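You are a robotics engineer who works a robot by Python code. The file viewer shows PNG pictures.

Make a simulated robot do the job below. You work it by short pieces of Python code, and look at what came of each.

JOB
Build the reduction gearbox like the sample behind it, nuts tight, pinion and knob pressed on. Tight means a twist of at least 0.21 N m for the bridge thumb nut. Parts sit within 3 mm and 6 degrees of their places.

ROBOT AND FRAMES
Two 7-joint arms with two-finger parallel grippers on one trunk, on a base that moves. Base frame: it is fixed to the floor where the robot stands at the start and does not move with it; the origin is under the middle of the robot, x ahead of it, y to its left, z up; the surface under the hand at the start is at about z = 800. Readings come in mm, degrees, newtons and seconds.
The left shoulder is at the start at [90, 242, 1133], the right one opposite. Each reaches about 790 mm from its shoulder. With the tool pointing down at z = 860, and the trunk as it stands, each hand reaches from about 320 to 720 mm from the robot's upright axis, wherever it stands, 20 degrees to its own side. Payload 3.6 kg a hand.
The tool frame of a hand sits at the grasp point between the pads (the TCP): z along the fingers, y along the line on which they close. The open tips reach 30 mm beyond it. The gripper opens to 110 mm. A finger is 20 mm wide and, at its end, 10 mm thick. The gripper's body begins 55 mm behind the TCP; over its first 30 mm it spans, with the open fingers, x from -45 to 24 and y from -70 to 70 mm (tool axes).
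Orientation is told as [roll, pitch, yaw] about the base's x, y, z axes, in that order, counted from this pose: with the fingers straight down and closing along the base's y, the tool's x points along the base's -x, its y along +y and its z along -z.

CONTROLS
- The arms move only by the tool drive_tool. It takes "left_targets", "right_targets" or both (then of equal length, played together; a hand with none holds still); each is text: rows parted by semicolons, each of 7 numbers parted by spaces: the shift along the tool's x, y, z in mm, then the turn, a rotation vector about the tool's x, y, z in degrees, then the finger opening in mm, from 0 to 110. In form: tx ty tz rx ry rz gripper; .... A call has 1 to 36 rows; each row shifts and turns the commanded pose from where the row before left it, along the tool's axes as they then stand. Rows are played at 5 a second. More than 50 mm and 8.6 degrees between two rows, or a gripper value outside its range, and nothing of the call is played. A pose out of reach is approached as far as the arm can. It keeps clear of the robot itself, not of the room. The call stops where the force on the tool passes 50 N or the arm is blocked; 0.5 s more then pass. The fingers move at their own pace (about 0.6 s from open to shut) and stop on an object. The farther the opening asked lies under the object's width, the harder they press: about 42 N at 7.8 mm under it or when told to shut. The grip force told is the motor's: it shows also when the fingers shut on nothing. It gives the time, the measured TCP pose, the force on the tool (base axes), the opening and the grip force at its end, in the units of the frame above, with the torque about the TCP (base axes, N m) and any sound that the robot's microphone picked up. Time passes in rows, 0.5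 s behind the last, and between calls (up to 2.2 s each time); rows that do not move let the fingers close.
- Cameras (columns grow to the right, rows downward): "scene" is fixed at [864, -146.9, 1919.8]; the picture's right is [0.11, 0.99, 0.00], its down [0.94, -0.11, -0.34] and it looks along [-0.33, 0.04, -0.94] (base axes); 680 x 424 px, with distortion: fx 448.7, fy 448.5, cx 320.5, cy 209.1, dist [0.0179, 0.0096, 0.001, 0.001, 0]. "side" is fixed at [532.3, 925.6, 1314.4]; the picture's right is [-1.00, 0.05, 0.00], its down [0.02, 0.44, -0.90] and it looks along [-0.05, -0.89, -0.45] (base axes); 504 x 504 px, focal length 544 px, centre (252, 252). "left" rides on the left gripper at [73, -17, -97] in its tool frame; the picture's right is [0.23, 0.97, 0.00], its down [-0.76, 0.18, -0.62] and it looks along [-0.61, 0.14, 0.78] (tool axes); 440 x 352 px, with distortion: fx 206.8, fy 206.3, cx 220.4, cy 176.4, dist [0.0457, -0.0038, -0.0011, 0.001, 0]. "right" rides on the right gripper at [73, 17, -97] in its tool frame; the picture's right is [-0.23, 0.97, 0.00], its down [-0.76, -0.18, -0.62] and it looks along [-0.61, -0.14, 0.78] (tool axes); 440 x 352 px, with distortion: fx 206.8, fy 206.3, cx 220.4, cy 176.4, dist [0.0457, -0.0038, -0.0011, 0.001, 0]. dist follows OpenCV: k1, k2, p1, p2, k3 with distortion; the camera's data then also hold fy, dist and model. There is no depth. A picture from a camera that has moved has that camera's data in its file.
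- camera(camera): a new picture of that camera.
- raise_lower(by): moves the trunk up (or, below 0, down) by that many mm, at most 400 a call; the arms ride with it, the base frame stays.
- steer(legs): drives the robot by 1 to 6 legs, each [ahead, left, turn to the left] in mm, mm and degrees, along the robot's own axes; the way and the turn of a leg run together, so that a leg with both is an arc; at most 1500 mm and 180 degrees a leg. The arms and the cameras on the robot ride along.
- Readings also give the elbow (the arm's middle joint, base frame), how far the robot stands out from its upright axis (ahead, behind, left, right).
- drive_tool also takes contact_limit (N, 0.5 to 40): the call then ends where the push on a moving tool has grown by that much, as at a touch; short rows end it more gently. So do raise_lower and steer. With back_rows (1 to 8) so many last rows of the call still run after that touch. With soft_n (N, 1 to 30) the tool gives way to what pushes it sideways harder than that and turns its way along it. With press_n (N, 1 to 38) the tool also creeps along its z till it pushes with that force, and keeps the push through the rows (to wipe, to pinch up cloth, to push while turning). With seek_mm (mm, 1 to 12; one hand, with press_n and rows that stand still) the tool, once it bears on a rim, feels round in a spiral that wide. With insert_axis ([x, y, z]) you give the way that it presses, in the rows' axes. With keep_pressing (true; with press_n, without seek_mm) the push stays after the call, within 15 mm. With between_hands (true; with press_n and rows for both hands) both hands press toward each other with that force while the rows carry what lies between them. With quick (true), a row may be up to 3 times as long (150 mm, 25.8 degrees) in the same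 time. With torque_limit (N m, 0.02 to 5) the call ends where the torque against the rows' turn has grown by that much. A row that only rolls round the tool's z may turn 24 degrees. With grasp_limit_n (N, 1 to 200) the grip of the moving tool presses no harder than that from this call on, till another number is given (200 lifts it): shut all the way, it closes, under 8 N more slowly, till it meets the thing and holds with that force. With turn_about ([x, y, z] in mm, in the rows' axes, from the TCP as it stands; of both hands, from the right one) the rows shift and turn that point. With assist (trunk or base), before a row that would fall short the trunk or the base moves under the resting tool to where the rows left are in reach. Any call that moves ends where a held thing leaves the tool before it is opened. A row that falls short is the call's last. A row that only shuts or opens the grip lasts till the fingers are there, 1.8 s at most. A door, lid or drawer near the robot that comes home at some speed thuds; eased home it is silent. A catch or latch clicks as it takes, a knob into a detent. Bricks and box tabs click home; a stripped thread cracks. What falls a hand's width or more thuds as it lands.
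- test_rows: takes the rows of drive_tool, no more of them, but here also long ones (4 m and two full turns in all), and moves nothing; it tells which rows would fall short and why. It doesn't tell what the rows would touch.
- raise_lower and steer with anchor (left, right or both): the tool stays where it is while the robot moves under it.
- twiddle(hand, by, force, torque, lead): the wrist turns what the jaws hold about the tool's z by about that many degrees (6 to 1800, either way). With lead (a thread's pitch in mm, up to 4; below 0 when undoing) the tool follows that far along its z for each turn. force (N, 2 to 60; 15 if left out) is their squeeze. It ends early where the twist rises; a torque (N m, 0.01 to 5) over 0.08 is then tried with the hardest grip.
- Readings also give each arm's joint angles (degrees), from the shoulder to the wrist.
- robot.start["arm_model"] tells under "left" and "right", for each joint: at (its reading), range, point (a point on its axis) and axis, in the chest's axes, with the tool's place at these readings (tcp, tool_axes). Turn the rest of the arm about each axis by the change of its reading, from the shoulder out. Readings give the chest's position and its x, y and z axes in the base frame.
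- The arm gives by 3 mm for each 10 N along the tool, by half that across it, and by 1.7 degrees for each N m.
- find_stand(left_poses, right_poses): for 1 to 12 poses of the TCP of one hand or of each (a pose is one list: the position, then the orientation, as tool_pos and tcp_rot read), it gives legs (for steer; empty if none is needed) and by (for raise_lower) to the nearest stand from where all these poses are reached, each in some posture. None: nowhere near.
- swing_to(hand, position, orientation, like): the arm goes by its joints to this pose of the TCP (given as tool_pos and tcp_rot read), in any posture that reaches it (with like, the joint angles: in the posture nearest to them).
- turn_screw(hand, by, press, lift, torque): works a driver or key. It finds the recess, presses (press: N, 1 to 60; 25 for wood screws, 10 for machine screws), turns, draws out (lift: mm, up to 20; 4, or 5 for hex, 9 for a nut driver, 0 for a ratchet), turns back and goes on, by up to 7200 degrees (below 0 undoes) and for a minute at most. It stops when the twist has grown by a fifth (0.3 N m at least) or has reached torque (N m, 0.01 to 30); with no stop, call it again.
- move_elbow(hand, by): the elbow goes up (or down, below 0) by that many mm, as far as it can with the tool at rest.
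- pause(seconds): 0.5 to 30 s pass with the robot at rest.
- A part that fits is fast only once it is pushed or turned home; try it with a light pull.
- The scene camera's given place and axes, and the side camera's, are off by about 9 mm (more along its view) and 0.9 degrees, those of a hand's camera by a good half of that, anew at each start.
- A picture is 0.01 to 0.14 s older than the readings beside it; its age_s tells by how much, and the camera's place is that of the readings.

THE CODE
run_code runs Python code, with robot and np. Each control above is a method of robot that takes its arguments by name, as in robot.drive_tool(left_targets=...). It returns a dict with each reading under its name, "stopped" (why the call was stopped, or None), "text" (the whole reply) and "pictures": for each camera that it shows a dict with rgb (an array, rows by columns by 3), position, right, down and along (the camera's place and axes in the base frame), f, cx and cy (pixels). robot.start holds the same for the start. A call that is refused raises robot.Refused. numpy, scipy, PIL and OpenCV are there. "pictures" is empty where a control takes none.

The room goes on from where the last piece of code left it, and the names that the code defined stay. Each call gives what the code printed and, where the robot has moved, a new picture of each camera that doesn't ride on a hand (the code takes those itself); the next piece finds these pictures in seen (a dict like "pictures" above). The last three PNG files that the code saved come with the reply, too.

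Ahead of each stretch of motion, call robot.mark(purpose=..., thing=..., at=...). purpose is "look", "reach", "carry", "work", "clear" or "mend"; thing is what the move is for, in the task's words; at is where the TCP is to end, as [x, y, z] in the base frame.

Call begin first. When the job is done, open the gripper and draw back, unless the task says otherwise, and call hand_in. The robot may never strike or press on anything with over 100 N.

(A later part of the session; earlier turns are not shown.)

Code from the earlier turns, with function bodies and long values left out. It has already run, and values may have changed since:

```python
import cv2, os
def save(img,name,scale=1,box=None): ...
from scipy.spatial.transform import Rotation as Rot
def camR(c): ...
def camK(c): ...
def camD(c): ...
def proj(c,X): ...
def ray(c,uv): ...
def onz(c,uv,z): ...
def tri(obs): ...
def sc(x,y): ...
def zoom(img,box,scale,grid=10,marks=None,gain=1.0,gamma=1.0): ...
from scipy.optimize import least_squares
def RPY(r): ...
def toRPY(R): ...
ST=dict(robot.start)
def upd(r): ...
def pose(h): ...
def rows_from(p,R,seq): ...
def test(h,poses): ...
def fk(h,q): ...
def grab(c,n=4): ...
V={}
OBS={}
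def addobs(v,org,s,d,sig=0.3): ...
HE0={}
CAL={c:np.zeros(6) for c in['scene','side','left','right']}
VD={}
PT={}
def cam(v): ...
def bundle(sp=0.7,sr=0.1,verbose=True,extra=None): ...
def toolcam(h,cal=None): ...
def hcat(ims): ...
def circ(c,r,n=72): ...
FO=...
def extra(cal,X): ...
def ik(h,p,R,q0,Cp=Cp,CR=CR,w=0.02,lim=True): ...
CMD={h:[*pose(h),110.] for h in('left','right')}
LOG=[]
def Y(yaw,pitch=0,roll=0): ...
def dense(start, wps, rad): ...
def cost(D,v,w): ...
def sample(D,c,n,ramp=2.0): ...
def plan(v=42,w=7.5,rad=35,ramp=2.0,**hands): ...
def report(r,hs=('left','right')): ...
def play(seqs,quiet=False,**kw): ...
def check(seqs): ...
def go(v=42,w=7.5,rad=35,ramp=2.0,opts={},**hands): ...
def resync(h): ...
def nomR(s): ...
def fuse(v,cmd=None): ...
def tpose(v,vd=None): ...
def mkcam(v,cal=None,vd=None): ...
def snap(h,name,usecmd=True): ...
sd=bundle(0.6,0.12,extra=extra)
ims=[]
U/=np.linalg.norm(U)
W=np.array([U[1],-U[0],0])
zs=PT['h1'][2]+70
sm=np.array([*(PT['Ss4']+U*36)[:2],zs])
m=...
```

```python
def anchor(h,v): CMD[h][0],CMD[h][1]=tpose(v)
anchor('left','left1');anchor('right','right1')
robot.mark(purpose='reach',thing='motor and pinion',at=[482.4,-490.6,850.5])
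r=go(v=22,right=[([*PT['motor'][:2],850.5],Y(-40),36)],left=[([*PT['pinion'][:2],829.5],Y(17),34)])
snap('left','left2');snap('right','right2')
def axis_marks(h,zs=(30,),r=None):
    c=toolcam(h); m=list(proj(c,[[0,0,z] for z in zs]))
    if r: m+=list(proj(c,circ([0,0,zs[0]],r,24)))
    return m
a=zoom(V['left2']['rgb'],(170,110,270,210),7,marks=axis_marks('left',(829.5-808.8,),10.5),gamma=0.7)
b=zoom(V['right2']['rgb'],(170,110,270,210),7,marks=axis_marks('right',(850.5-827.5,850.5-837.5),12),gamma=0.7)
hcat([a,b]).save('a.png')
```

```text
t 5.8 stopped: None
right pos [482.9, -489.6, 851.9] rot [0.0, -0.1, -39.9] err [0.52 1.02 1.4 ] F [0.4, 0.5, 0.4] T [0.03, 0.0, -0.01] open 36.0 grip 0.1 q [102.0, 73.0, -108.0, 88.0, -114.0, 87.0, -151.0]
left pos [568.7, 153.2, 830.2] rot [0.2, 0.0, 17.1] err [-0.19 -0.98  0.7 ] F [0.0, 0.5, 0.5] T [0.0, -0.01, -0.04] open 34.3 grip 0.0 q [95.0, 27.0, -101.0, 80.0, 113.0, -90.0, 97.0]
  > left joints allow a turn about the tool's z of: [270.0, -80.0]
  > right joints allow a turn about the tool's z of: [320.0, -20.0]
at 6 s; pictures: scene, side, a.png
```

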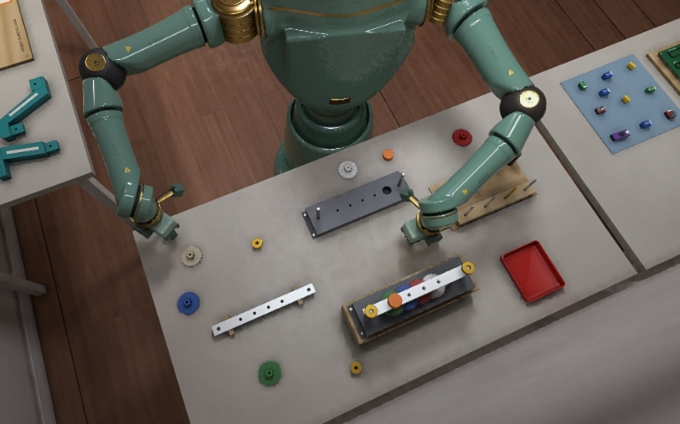

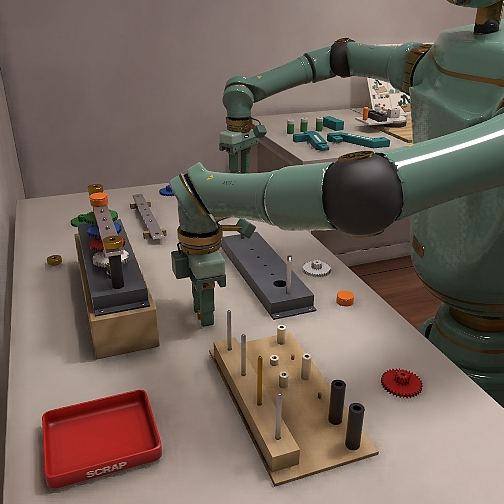

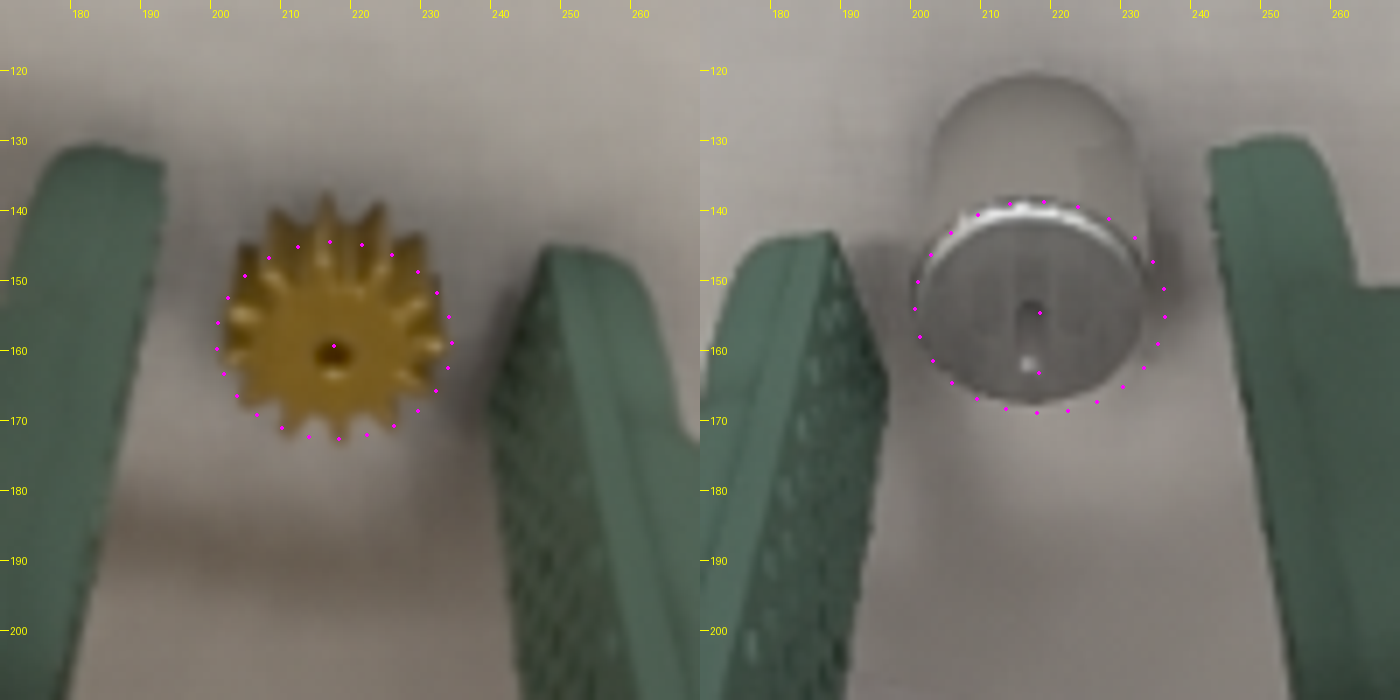

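```python
def grip(n=3,opts={},**g):
    return play({h:[(CMD[h][0],CMD[h][1],g[h])]*n for h in g},**opts)
addobs('left2',(170,110),7,dict(pinion=(333,355))); addobs('right2',(170,110),7,dict(motor=(329,309)),0.4)
r=grip(n=1,left=0,right=0)
if 15<ST['left_opening']<24 and 19<ST['right_opening']<26:
    robot.mark(purpose='carry',thing='motor',at=[*PT['mot'][:2],891])
    pm=CMD['right'][0];pl=CMD['left'][0]
    r=go(right=[([pm[0],pm[1],945],None,None),([*PT['mot'][:2],950],None,None),([*PT['mot'][:2],891],None,None)],
         left=[([pl[0],pl[1],975],None,None),([500,300,985],Y(-45),None)],rad=45)
    snap('left','left3');snap('right','right3')
    zoom(V['left3']['rgb'],(0,0,440,260),3,20,marks=proj(cam('left3'),list(PT.values()))).save('a.png')
    zoom(V['right3']['rgb'],(0,0,440,260),3,20,marks=proj(cam('right3'),list(PT.values()))).save('b.png')
```

```text
t 6.4 stopped: None
left pos [568.2, 153.5, 829.8] rot [-0.2, 0.3, 17.2] err [-0.69 -0.68  0.3 ] F [1.4, 0.2, -0.1] T [0.04, 0.02, -0.03] open 15.8 grip 41.5 q [95.0, 28.0, -100.0, 80.0, 113.0, -90.0, 97.0]
right pos [482.4, -489.6, 852.3] rot [0.0, -0.1, -39.9] err [0.02 1.02 1.8 ] F [-0.3, 0.5, 0.3] T [-0.02, 0.01, -0.03] open 22.3 grip 41.7 q [102.0, 73.0, -108.0, 88.0, -114.0, 87.0, -151.0]
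  > left joints allow a turn about the tool's z of: [270.0, -80.0]
  > right joints allow a turn about the tool's z of: [320.0, -20.0]
t 11.3 stopped: None
right pos [433.4, 96.1, 892.9] rot [0.0, -0.1, -39.9] err [-0.9   3.98  1.9 ] F [-0.4, 0.9, -1.2] T [0.0, 0.02, 0.03] open 22.3 grip 42.5 q [100.0, -4.0, -98.0, 85.0, -120.0, 98.0, -81.0]
left pos [499.6, 299.2, 986.3] rot [-0.1, 0.1, -45.0] err [-0.4 -0.8  1.3] F [-0.1, -0.7, 0.4] T [0.01, 0.04, -0.02] open 15.8 grip 42.3 q [105.0, 57.0, -87.0, 104.0, 133.0, -118.0, 42.0]
  > left joints allow a turn about the tool's z of: [240.0, -140.0]
  > right joints allow a turn about the tool's z of: [270.0, -90.0]
at 11 s; pictures: scene, side, a.png, b.png
```

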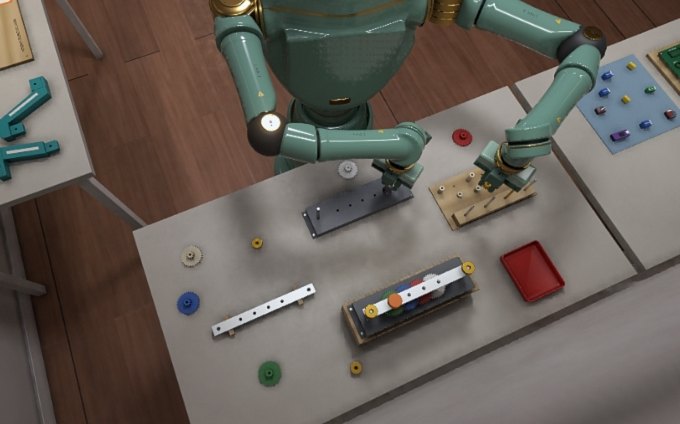

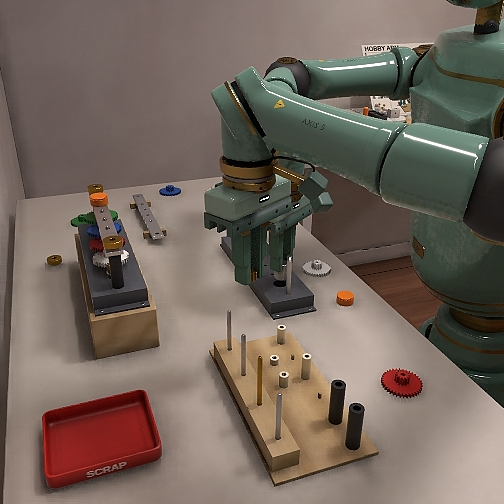

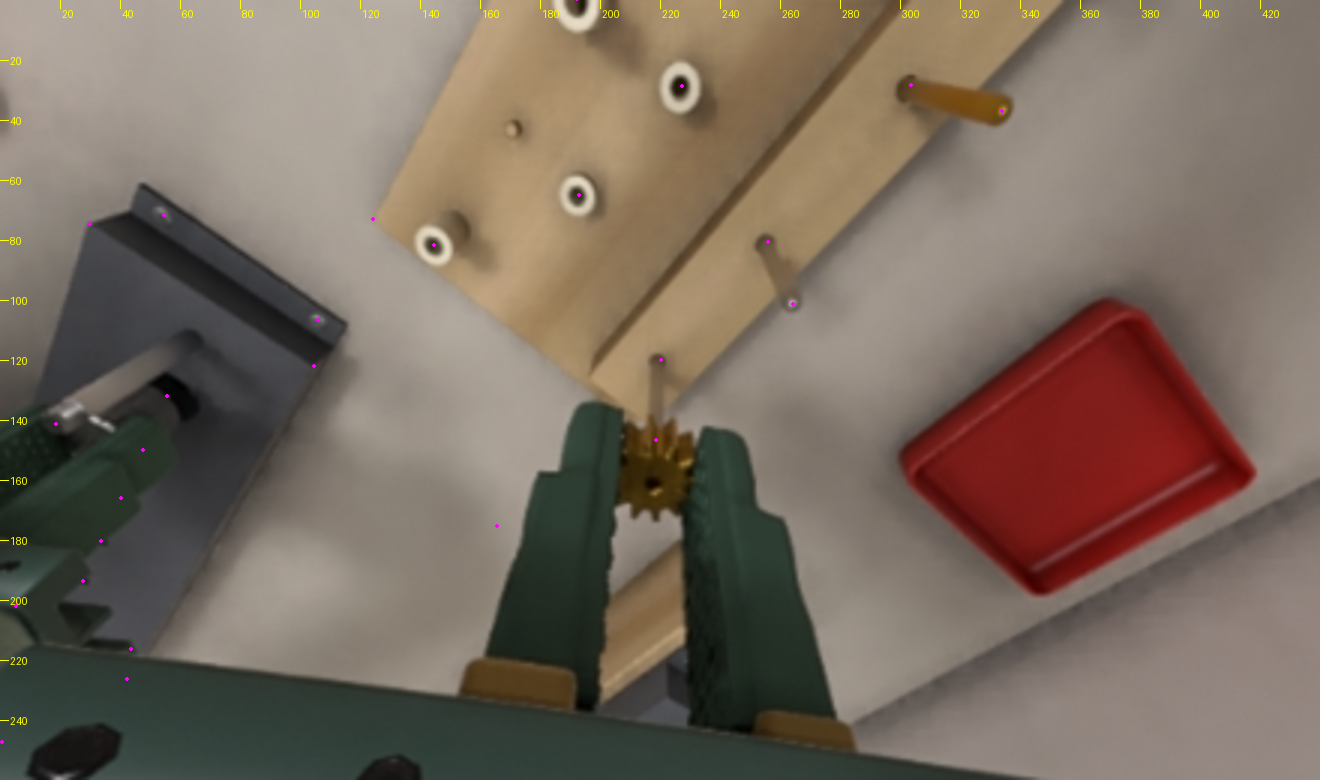

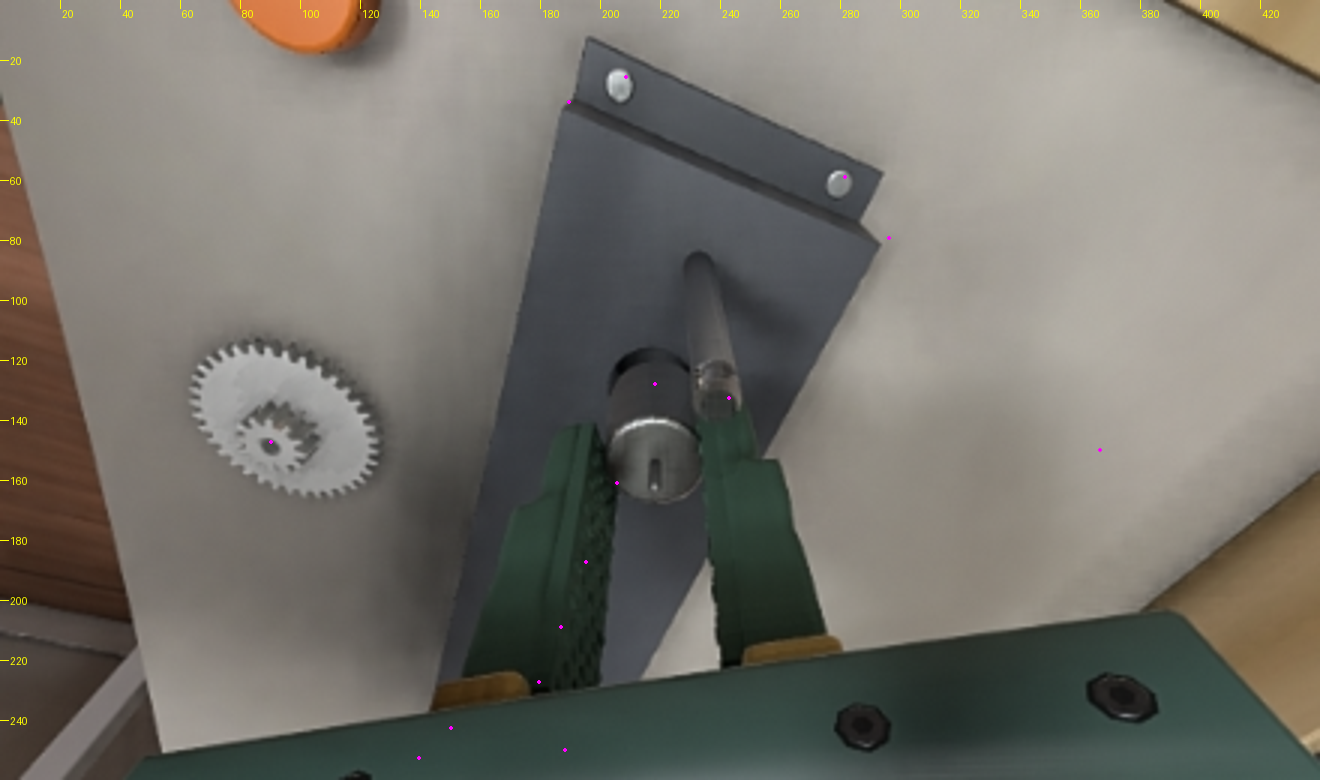

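```python
zoom(V['right3']['rgb'],(170,5,310,180),7,gamma=0.8).save('a.png')
zoom(V['left3']['rgb'],(130,0,345,180),6).save('b.png')
hcat([zoom(V['left3']['rgb'],(0,50,130,160),6,gamma=0.7),zoom(V['right3']['rgb'],(55,105,135,175),8)]).save('c.png')
for n in ['left1','left2','left3','right1','right2','right3']:
    v=V[n]; print(n,'rd-cmd',v['rd'][0]-v['cmd'][0],'cm-cmd',v['cm'][0]-v['cmd'][0],toRPY(v['rd'][1])-toRPY(v['cmd'][1]),toRPY(v['cm'][1])-toRPY(v['cmd'][1]))
for c,r in LOG:
    for h in('left','right'):
        p,R,_=fk(h,r[h+'_joint angles']); cp=np.array(r['chest position']); cr=np.array(r['chest axes']).T
        print(h,'fk-cmd',cr@p+cp-c[h][0],'rd-cmd',r[h+'_tool_pos']-c[h][0],toRPY(cr@R)-toRPY(c[h][1]),cp)
```

```text
left1 rd-cmd [ 1.2 -0.6 -0.5] cm-cmd [ 0.8  -0.48 -0.91] [ 0.1 -0.4  0.2] [ 0.11 -0.35  0.24]
left2 rd-cmd [-0.19 -0.98  0.7 ] cm-cmd [ 0.24 -0.52  0.65] [0.2 0.  0.1] [ 0.3  -0.04  0.05]
left3 rd-cmd [-0.4 -0.8  1.3] cm-cmd [ 0.78 -1.39  1.06] [-0.1  0.1  0. ] [-0.22  0.14  0.1 ]
right1 rd-cmd [-1.2 -0.7  0.3] cm-cmd [ 1.19 -0.54  1.42] [-0.1  0.2  0. ] [-0.15  0.02 -0.01]
right2 rd-cmd [0.52 1.02 1.4 ] cm-cmd [0.1  1.04 1.52] [ 0.  -0.1  0.1] [-0.   -0.01 -0.03]
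right3 rd-cmd [-0.9   3.98  1.9 ] cm-cmd [-2.79  3.25  1.01] [ 0.  -0.1  0.1] [-0.04  0.   -0.03]
left fk-cmd [ 0.86 -1.84 -0.51] rd-cmd [ 1.2 -0.6 -0.5] [ 0.03 -0.26  0.15] [  71.6   -0.4 1136.7]
right fk-cmd [ 0.24 -0.98  1.15] rd-cmd [-1.2 -0.7  0.3] [-0.11  0.18 -0.08] [  71.6   -0.4 1136.7]
left fk-cmd [-0.73 -0.41  1.43] rd-cmd [-0.19 -0.98  0.7 ] [ 0.22 -0.08  0.18] [  71.5   -0.5 1136.7]
right fk-cmd [ 0.77 -0.17  2.27] rd-cmd [0.52 1.02 1.4 ] [ 0.06 -0.02 -0.02] [  71.5   -0.5 1136.7]
left fk-cmd [-1.15 -0.31  1.56] rd-cmd [-0.69 -0.68  0.3 ] [-0.23  0.14  0.09] [  71.6   -0.5 1136.7]
right fk-cmd [ 0.11 -0.46  2.19] rd-cmd [0.02 1.02 1.8 ] [-0.02  0.01 -0.04] [  71.6   -0.5 1136.7]
left fk-cmd [-0.08 -0.86  1.08] rd-cmd [-0.4 -0.8  1.3] [-0.23  0.24  0.12] [  71.8   -0.1 1136.2]
right fk-cmd [-1.67  2.51  1.73] rd-cmd [-0.9   3.98  1.9 ] [-0.04  0.06  0.05] [  71.8   -0.1 1136.2]
at 11 s; pictures: a.png, b.png, c.png
```

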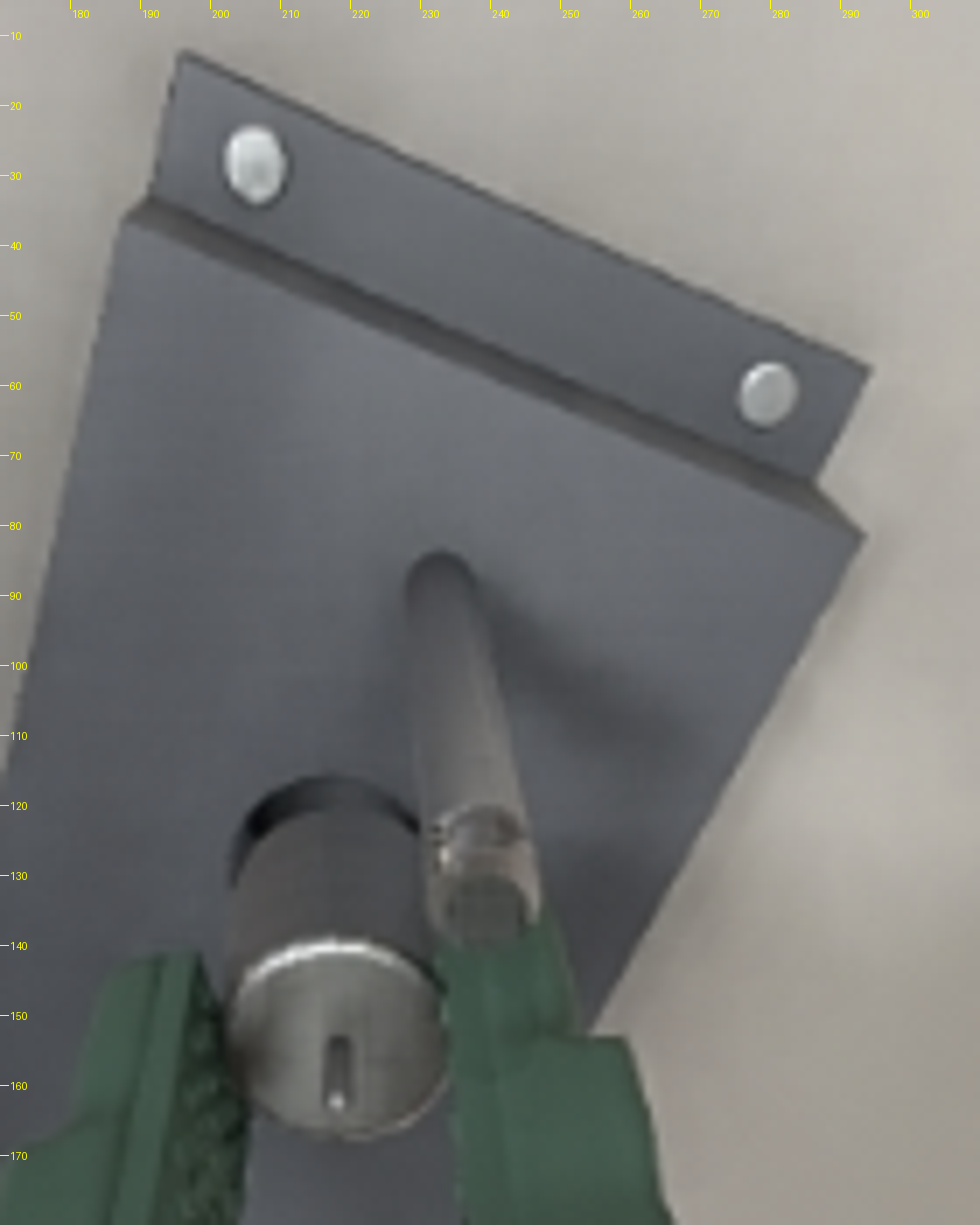

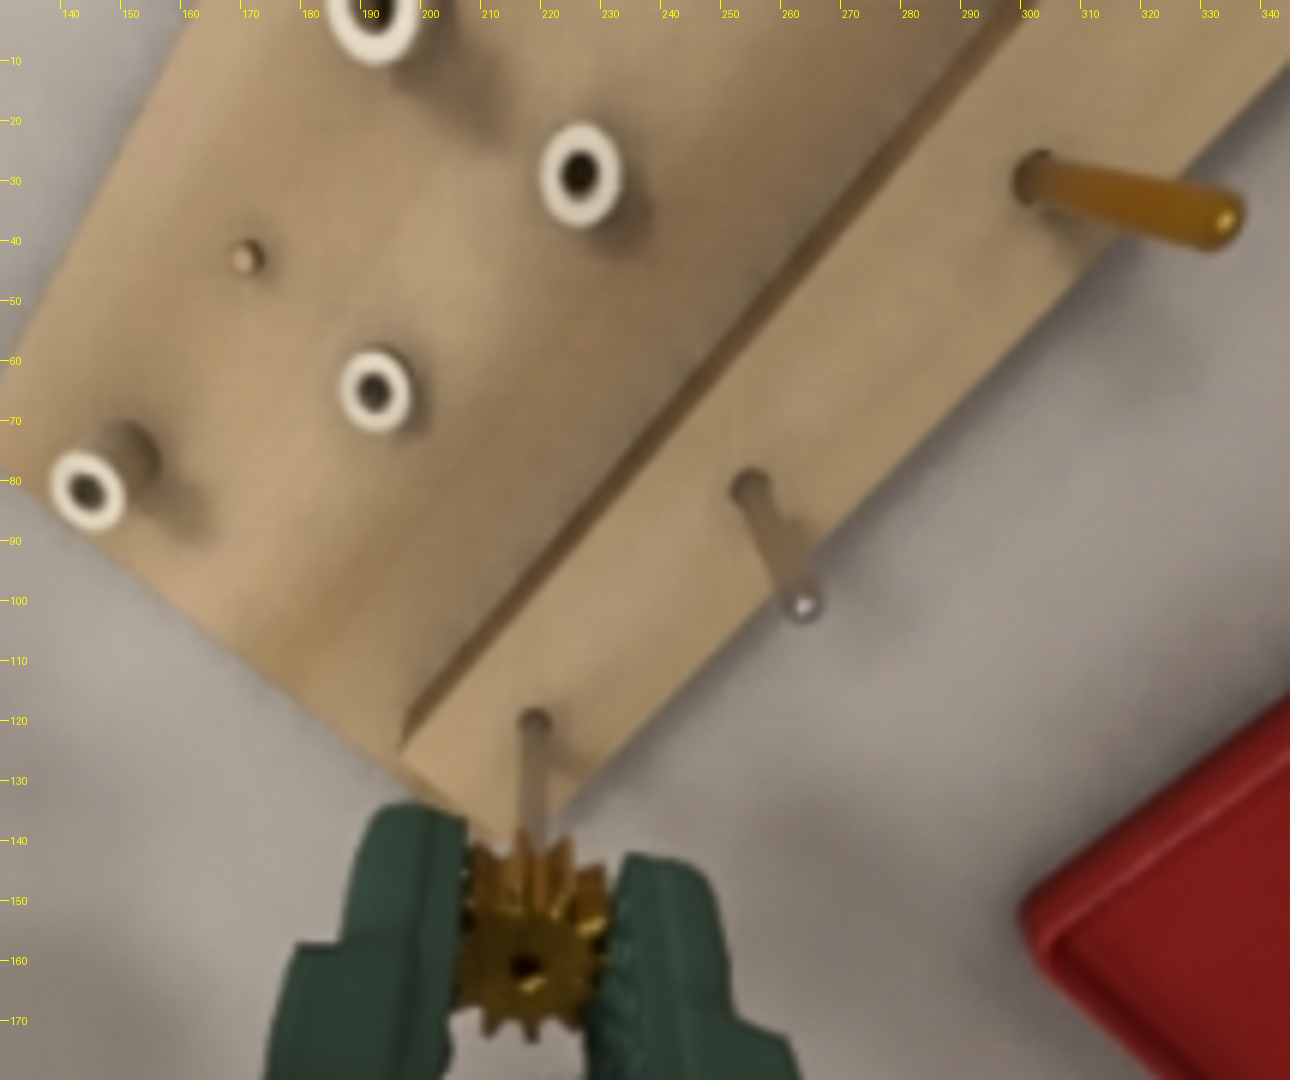

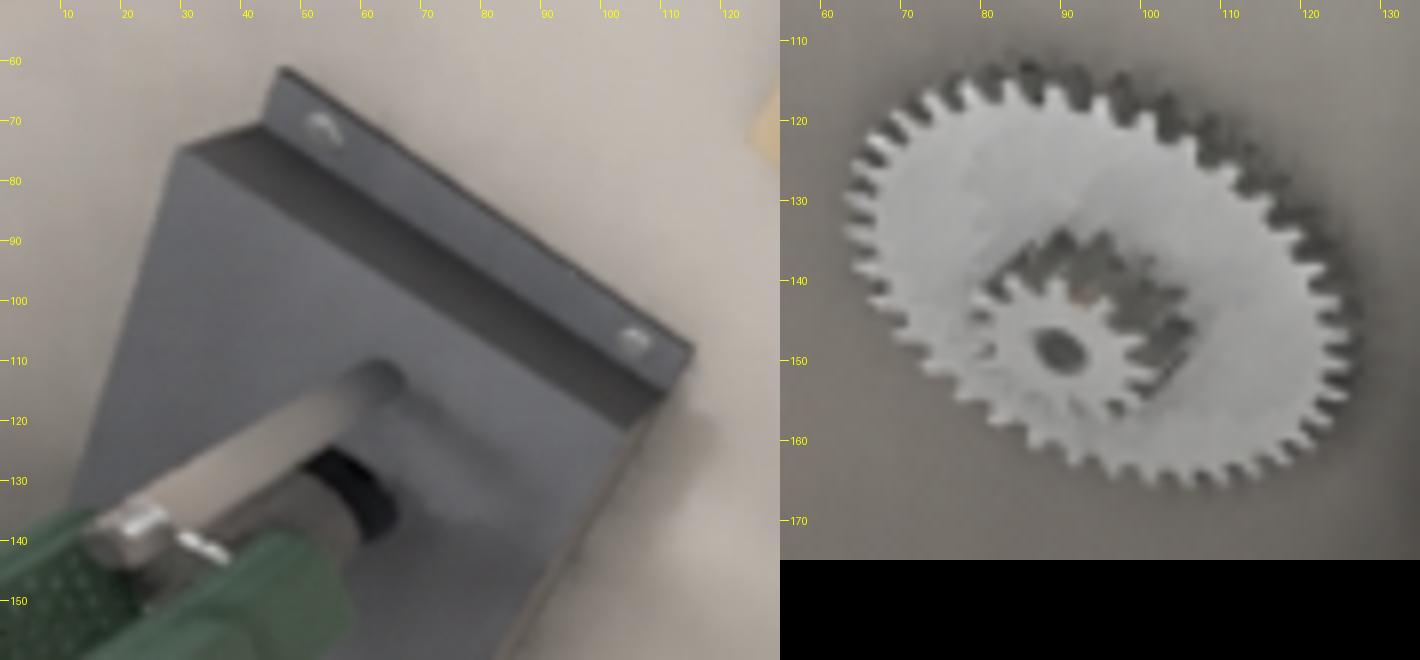

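```python
def fuse(v,cmd=None):
    h=v['name']; cR=(HE0[h][1].T@camR(v)).T; cp=v['position']-cR@HE0[h][0]
    v.setdefault('rd',(v['tp'],v['tR'])); v['cm']=(cp,cR)
    if cmd is not None: v['cmd']=cmd
    L=[v['rd'],v['cm']]
    v['tp']=np.mean([l[0] for l in L],0); v['tR']=Rot.from_matrix([l[1] for l in L]).mean().as_matrix()
for n in V:
    if V[n]['name'] in('left','right'): fuse(V[n])
VD.clear()
addobs('right3',(170,5),7,dict(scn1=(256,164),scf1=(769,394),pcn1=(124,217),pcf1=(866,537),stud1=(487,908)))
addobs('right3',(55,105),8,dict(white=(1061-780,352)))
addobs('left3',(130,0),6,dict(sp2=(581,174),sp1=(375,390),sp3=(87,491),s1b=(535,724),s2b=(750,487),s3b=(1036,178),s2t=(804,605),s3t=(1226,219)))
addobs('left3',(0,50),6,dict(pcn1=(176,151),pcf1=(623,431),scn1=(326,128),scf1=(635,341),stud1=(104,546)),0.5)
FO['left']+=[((9.6,-17.1,30),(170+165/7,110+161/7)),((9.6,17.1,30),(170+549/7,110+244/7)),((9.6,-7.9,30),(130+467/6,818/6)),((9.6,7.9,30),(130+627/6,852/6))]
FO['right']+=[((9.6,-18,30),(170+131/7,110+231/7)),((9.6,18,30),(170+508/7,110+148/7)),((-9.6,-18,30),(170+190/7,110+387/7))]
sd=bundle(0.55,0.08,extra=extra)
print(extra(CAL,None)*0.5)
for k in ['h1','h4','mot','scn0','motor','pinion','stud0','stud1','s1t','s1b','kbn0','white','red']: print(k,PT[k],sd[k])
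for v,k in(('left2','pinion'),('right2','motor'),('right3','mot')):
    tp,tR=tpose(v); print(v,tp,toRPY(tR),tR.T@(PT[k]-tp),PT[k]-tp)
def intool(h,uv,z):
    return onz(toolcam(h),uv,z)
print(intool('right',(170+340/7,5+1044/7),24.3), intool('left',(130+524/6,966/6),21))
```

```text
scene [ 1.48  3.35 12.42 -0.21 -0.38 -0.06] +- [2.9  2.71 1.53 0.15 0.13 0.06]
side [ 4.52 -7.25 -8.58  0.37 -0.45  0.1 ] +- [1.28 1.33 1.67 0.08 0.07 0.09]
left [-2.82  2.01 10.03 -0.17 -0.15  0.19] +- [0.32 0.26 0.32 0.13 0.09 0.08]
right [ 0.38  1.43  2.94  0.33 -0.03  0.09] +- [0.34 0.29 0.35 0.12 0.1  0.08]
left0 rms 0.14 [-0.22 -0.09  0.75  0.02 -0.04 -0.02] []
right0 rms 0.10 [-0.07 -0.03  0.22 -0.   -0.04 -0.02] []
side0 rms 0.18  []
scene0 rms 0.13  []
right1 rms 0.06 [ 0.    0.53 -0.12  0.02  0.    0.02] []
left1 rms 0.50 [-0.15 -0.7  -0.44 -0.06  0.    0.03] [('s2b', [-0.1, -1.0])]
left2 rms 0.09 [-0.61  0.03 -0.35  0.    0.    0.  ] []
right2 rms 0.06 [ 0.13 -0.15  0.13 -0.   -0.    0.  ] []
right3 rms 0.10 [ 0.67  0.29 -0.04  0.01  0.01 -0.01] []
left3 rms 0.24 [ 0.2   0.14 -0.19  0.04  0.02  0.02] [('pcn1', [-0.1, -0.8])]
[-0.07 -0.17 -0.06  0.45  0.45 -0.09 -0.31  0.94  0.95  0.05 -0.38 -0.16 -0.54  0.14  0.84  0.22 -1.15 -0.38  1.2   0.03 -1.06 -0.45 -0.29  0.03 -0.06  0.38
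  0.16 -0.24 -0.02 -0.03 -0.83  0.08  0.71 -0.43 -0.7   0.5   0.58 -0.33]
h1 [476.31 -46.26 823.64] [0.45 0.41 0.55]
h4 [445.04  57.17 823.64] [0.41 0.4  0.55]
mot [434.27  91.78 823.64] [0.46 0.46 0.55]
scn0 [ 471.06 -133.01  801.3 ] [0.59 0.54 0.68]
motor [ 482.29 -490.61  827.82] [0.59 0.78 1.39]
pinion [568.93 153.81 809.26] [0.44 0.36 0.72]
stud0 [492.37 -99.63 896.  ] [0.5  0.48 0.56]
stud1 [424.38 125.28 896.  ] [0.34 0.35 0.56]
s1t [527.97 281.16 892.52] [0.45 0.55 0.53]
s1b [528.62 281.87 827.49] [0.46 0.48 0.57]
kbn0 [429.74 210.79 803.56] [0.51 0.57 0.67]
white [353.03  -0.72 815.22] [0.47 0.65 0.63]
red [289.4  335.8  815.22] [0.76 0.86 0.63]
left2 [568.31 153.47 829.83] [ 0.25 -0.02 17.07] [-0.69  0.06 20.57] [  0.62   0.35 -20.57]
right2 [ 482.82 -489.74  852.08] [ -0.    -0.06 -39.96] [-0.13 -1.01 24.26] [ -0.53  -0.87 -24.26]
right3 [433.12  96.03 892.42] [ -0.02  -0.04 -39.98] [-3.57 -2.5  68.78] [  1.15  -4.25 -68.78]
[-0.33  0.04 24.3 ] [-1.31  0.   21.  ]
at 11 s; pictures: none, as the robot has not moved
```

```python
FO0={h:list(FO[h]) for h in FO}
def setFO(dy,z=30,hw=9.6):
    for h in FO: FO[h]=[((np.sign(a[0])*hw,a[1]+np.sign(a[1])*dy,z),b) for a,b in FO0[h]]
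setFO(0.65)
sd=bundle(0.55,0.08,extra=extra)
print(extra(CAL,None)*0.5)
for k in ['h1','h4','mot','scn0','motor','pinion','stud0','stud1','s1t','s1b','kbn0','white','red']: print(k,PT[k],sd[k])
for v,k in(('left2','pinion'),('right2','motor'),('right3','mot')):
    tp,tR=tpose(v); print(v,tp,toRPY(tR),tR.T@(PT[k]-tp),PT[k]-tp)
print(intool('right',(170+340/7,5+1044/7),24.3), intool('left',(130+524/6,966/6),21))
m=list(proj(cam('right3'),circ(PT['mot'],12.5,36)))+list(proj(toolcam('right'),circ([0,0,24.3],12,36)))+list(proj(toolcam('right'),circ([0,0,53.3],12,36)))+list(proj(cam('right3'),circ([*PT['stud1'][:2],PT['mot'][2]],4,16)))
a=zoom(V['right3']['rgb'],(190,80,255,175),10,marks=m,gamma=0.7)
m=list(proj(cam('left3'),circ(PT['mot'],12.5,36)))
b=zoom(V['left3']['rgb'],(25,105,80,160),12,marks=m,gamma=0.7)
hcat([a,b]).save('a.png')
```

```text
scene [ 1.07  2.6  13.43 -0.23 -0.43 -0.06] +- [2.89 2.7  1.53 0.15 0.13 0.06]
side [ 3.87 -7.03 -7.17  0.36 -0.45  0.1 ] +- [1.28 1.33 1.67 0.08 0.07 0.09]
left [-1.85  1.78  8.42 -0.13 -0.17  0.18] +- [0.33 0.26 0.32 0.13 0.09 0.08]
right [ 1.28  1.67  1.43  0.35 -0.02  0.08] +- [0.35 0.3  0.35 0.12 0.1  0.08]
left0 rms 0.14 [-0.14  0.14  0.68  0.03 -0.04 -0.02] []
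right0 rms 0.10 [ 0.05  0.06  0.06  0.   -0.05 -0.01] []
side0 rms 0.18  []
scene0 rms 0.13  []
right1 rms 0.06 [-0.08  0.42 -0.15  0.01  0.01  0.01] []
left1 rms 0.47 [-0.08 -0.43 -0.37 -0.05  0.    0.02] [('s2b', [-0.1, -0.9])]
left2 rms 0.10 [-0.61  0.35 -0.24  0.    0.   -0.  ] []
right2 rms 0.09 [ 0.07 -0.28  0.17 -0.   -0.    0.  ] []
right3 rms 0.10 [ 0.52 -0.16  0.01  0.01  0.01 -0.01] []
left3 rms 0.24 [ 0.23 -0.06 -0.21  0.03  0.02  0.02] [('pcn1', [-0.1, -0.8])]
[ 0.07 -0.04  0.06  0.2   0.18 -0.09 -0.4   0.64  0.34  0.    0.02 -0.01 -0.05 -0.04  0.12  0.14 -0.63 -0.21  0.29 -0.09 -0.33 -0.22 -0.17  0.1  -0.08  0.2
  0.15 -0.15 -0.03 -0.25 -0.27  0.05  0.17 -0.23 -0.02  0.44 -0.01 -0.41]
h1 [475.64 -46.04 825.18] [0.45 0.41 0.55]
h4 [444.38  57.34 825.18] [0.41 0.4  0.55]
mot [433.6   91.99 825.18] [0.46 0.46 0.55]
scn0 [ 470.4  -132.75  802.85] [0.59 0.54 0.68]
motor [ 481.64 -489.97  829.59] [0.59 0.78 1.39]
pinion [568.25 153.8  810.78] [0.45 0.36 0.73]
stud0 [491.68 -99.4  897.55] [0.5  0.48 0.56]
stud1 [423.71 125.53 897.55] [0.34 0.36 0.56]
s1t [527.29 281.38 894.1 ] [0.45 0.55 0.53]
s1b [527.98 282.11 829.08] [0.46 0.48 0.57]
kbn0 [429.08 211.01 805.15] [0.51 0.57 0.67]
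white [352.37  -0.41 816.9 ] [0.47 0.65 0.63]
red [288.81 336.15 816.9 ] [0.76 0.86 0.63]
left2 [568.3  153.78 829.93] [ 0.25 -0.02 17.07] [ 0.05 -0.05 19.15] [ -0.05   0.02 -19.15]
right2 [ 482.76 -489.87  852.13] [ -0.    -0.06 -39.96] [ 0.82 -0.8  22.54] [ -1.13  -0.1  -22.55]
right3 [432.97  95.58 892.46] [ -0.02  -0.04 -39.97] [-2.74 -2.32 67.28] [  0.63  -3.59 -67.28]
[-0.43  0.01 24.3 ] [-1.5   0.05 21.  ]
at 11 s; pictures: a.png
```

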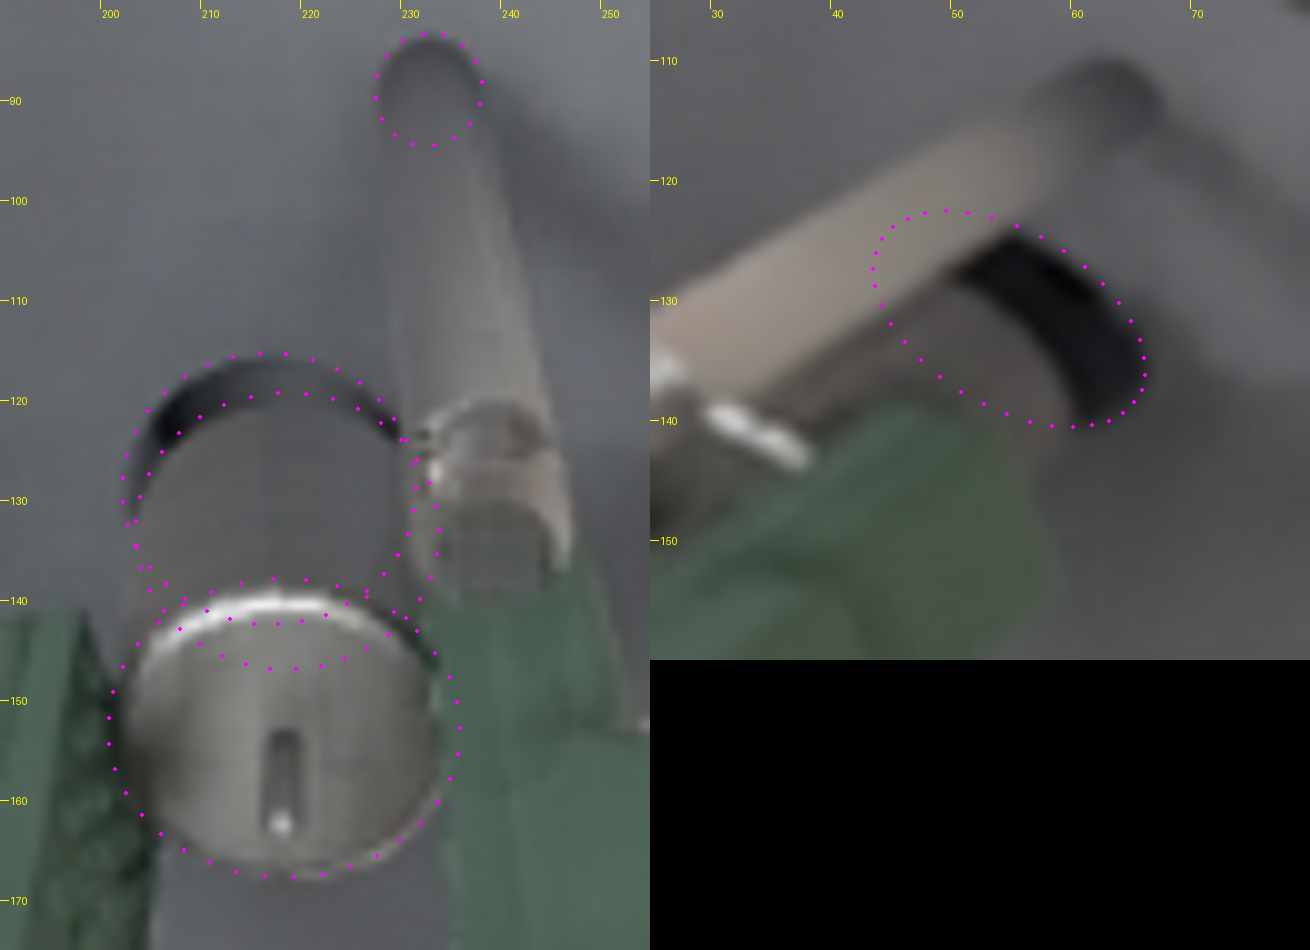

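```python
anchor('right','right3')
Rm=Y(-40); off=np.array([0.6,0,0])
tgt=PT['mot']-Rm@off; 
robot.mark(purpose='carry',thing='motor',at=[tgt[0],tgt[1],855.7])
r=go(v=6,ramp=1.5,right=[([tgt[0],tgt[1],825.2+52.5+3],Rm,None)])
snap('right','right4')
m=proj(cam('right4'),list(PT.values()))
zoom(V['right4']['rgb'],(170,5,310,180),7,gamma=0.8,marks=m).save('a.png')
```

```text
t 12.4 stopped: None
right pos [433.1, 89.8, 879.1] rot [0.0, 0.0, -39.9] err [-0.96 -1.8  -1.6 ] F [-0.1, -0.4, -0.9] T [0.02, 0.0, -0.03] open 22.3 grip 42.5 q [99.0, -3.0, -99.0, 85.0, -121.0, 97.0, -81.0]
  > right joints allow a turn about the tool's z of: [270.0, -90.0]
at 12 s; pictures: scene, side, a.png
```

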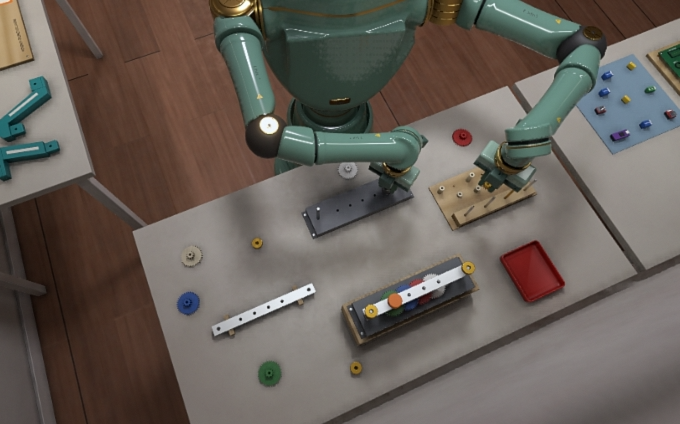

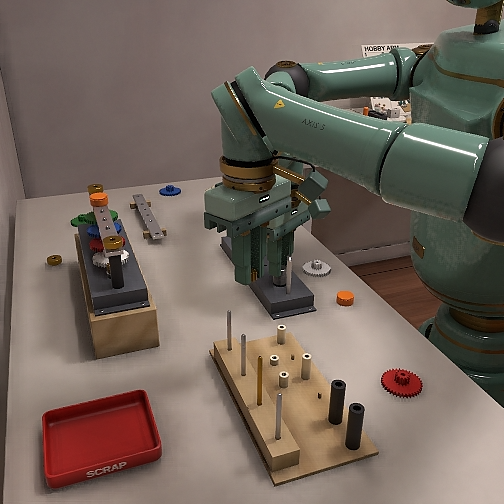

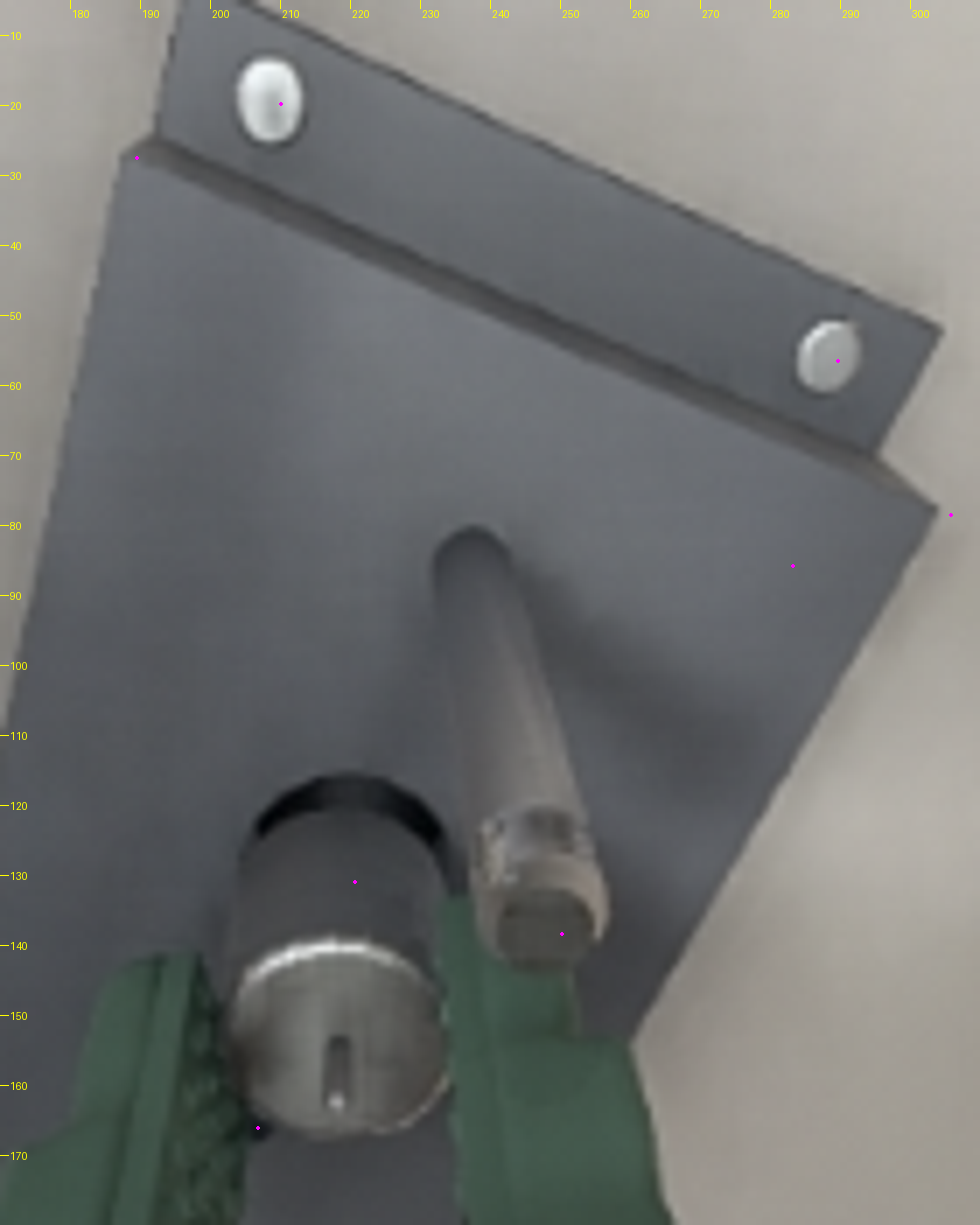

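```python
def locate(vn,sp=0.6,sr=0.08,show=True):
    v=V[vn]; ks=[k for k in OBS[vn] if k in PT]; X=np.array([PT[k] for k in ks]); o=np.array([OBS[vn][k] for k in ks])
    def f(d):
        e=((proj(mkcam(v,None,d),X)-o[:,:2])/o[:,2:3]).ravel()
        return np.r_[e*np.sqrt(2/(np.sqrt(1+e*e/4)+1)),d/[sp,sp,sp,sr,sr,sr]]
    s=least_squares(f,np.zeros(6)); VD[vn]=s.x
    tp,tR=tpose(vn)
    if show: print(vn,'vd',s.x,'res',np.round(proj(cam(vn),X)-o[:,:2],1).tolist(),'\n  pose',tp,toRPY(tR),'sd',np.sqrt(np.diag(np.linalg.inv(s.jac.T@s.jac)))[:3])
    return tp,tR
addobs('right4',(170,5),7,dict(scn1=(270,100),scf1=(829,356),pcn1=(120,155),pcf1=(939,510),stud1=(546,927)))
tp,tR=locate('right4'); print(tR.T@(PT['mot']-tp), tp-CMD['right'][0])
m=list(proj(cam('right4'),circ(PT['mot'],12.3,36)))+list(proj(toolcam('right'),circ([0.6,0,22.5],11.8,36)))+list(proj(toolcam('right'),circ([0.6,0,51.5],11.8,36)))
a=zoom(V['right4']['rgb'],(190,105,255,175),11,marks=m,gamma=0.7)
snap('left','left4')
m=list(proj(mkcam(V['left4'],None,None),circ(PT['mot'],12.3,36)))
m=list(proj(cam('left3'),circ(PT['mot'],12.3,36)))+list(proj(cam('left3'),circ(tp+tR@[0.6,0,51.5],11.8,36)))
b=zoom(V['left4']['rgb'],(25,105,80,160),12,marks=m,gamma=0.7)
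hcat([a,b]).save('a.png')
```

```text
right4 vd [ 0.98  0.34  0.19  0.03 -0.02 -0.05] res [[-0.1, -0.0], [-0.2, 0.1], [0.6, -0.2], [0.2, 0.1], [-0.1, 0.1]] 
  pose [434.57  89.8  879.28] [  0.02  -0.02 -40.02] sd [0.12 0.09 0.3 ]
[ 2.17  1.04 54.1 ] [ 0.5  -1.8  -1.42]
at 12 s; pictures: a.png
```

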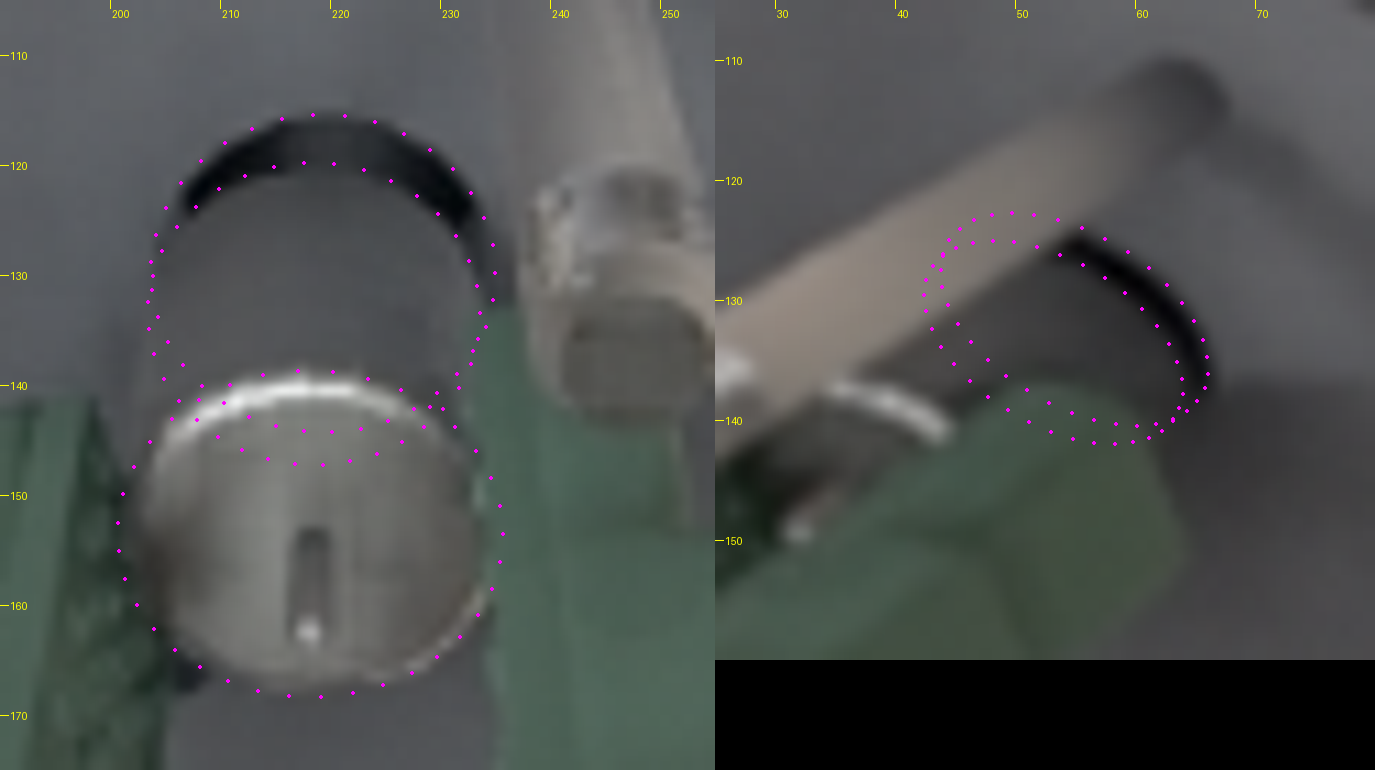

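```python
anchor('right','right4')
p=np.array([tgt[0],tgt[1],879.3])
r=play({'right':[((CMD['right'][0]+p)/2,Rm,0),(p,Rm,0),(p,Rm,0)]})
snap('right','right5')
def track(vn,ref,names,hw=7,sig=0.25,show=True):
    # find the landmarks of view ref in view vn: warp a level patch round each from ref, and match it
    out={}; g=lambda a:cv2.cvtColor(np.float32(a),cv2.COLOR_RGB2GRAY)
    A=g(V[ref]['rgb']);B=g(V[vn]['rgb']); ca=cam(ref);cb=cam(vn)
    for k in names:
        X=PT[k]; ua=proj(ca,X)[0]; ub=proj(cb,X)[0]
        if not(hw+2<ub[0]<B.shape[1]-hw-2 and hw+2<ub[1]<B.shape[0]-hw-2): continue
        gx,gy=np.meshgrid(np.arange(-hw,hw+.1,.5),np.arange(-hw,hw+.1,.5)); G=np.c_[gx.ravel(),gy.ravel()]
        src=proj(ca,onz(cb,ub+G,X[2]))
        if k in OBS.get(ref,{}): src+=np.array(OBS[ref][k][:2])-ua
        smp=lambda I,q:map_coordinates(I,[q[:,1]-.5,q[:,0]-.5],order=1,mode='nearest')
        wt=np.exp(-(G**2).sum(1)/(2*(hw*.6)**2))
        def nz(a):
            a=a-np.average(a,weights=wt); return a*np.sqrt(wt)/np.sqrt((a*a*wt).sum()+1e-6)
        T=nz(smp(A,src)); best=max(((T@nz(smp(B,ub+G+[dx,dy])),dx,dy) for dx in np.arange(-4,4.1,1) for dy in np.arange(-4,4.1,1)))
        s=least_squares(lambda d:nz(smp(B,ub+G+d))-T,np.array(best[1:])+1e-3,diff_step=None,x_scale=1,jac='3-point'); ncc=1-s.cost
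        if show: print(k,np.round(s.x,2),round(ncc,2),end='; ')
        if ncc>0.85: out[k]=(*(ub+s.x),sig)
    if show: print()
    OBS.setdefault(vn,{}).update(out)
from scipy.ndimage import map_coordinates
track('right5','right4',['scn1','scf1','pcn1','pcf1','stud1'])
tp,tR=locate('right5'); print(tR.T@(PT['mot']-tp), tp-CMD['right'][0])
```

```text
t 13.1 stopped: None
right pos [432.7, 90.0, 879.4] rot [0.0, -0.1, -39.9] err [-1.36 -1.6   0.1 ] F [0.6, -0.6, -0.2] T [0.0, -0.03, 0.01] open 22.3 grip 41.9 q [99.0, -3.0, -99.0, 85.0, -121.0, 97.0, -80.0]
  > right joints allow a turn about the tool's z of: [270.0, -90.0]
scn1 [-1.48 -0.45] 0.98; scf1 [-1.31 -0.31] 0.99; pcn1 [-2.2  -0.57] 0.99; pcf1 [-1.7 -0.6] 1.0; stud1 [-2.3  -1.35] 0.95; 
right5 vd [ 0.96  0.34  0.34  0.06  0.02 -0.02] res [[-0.1, -0.0], [-0.2, -0.2], [0.5, -0.0], [0.1, 0.0], [-0.1, 0.2]] 
  pose [434.15  90.02 879.75] [  0.01  -0.04 -40.  ] sd [0.11 0.08 0.27]
[ 1.72  1.14 54.56] [ 0.09 -1.58  0.45]
at 13 s; pictures: scene, side
```

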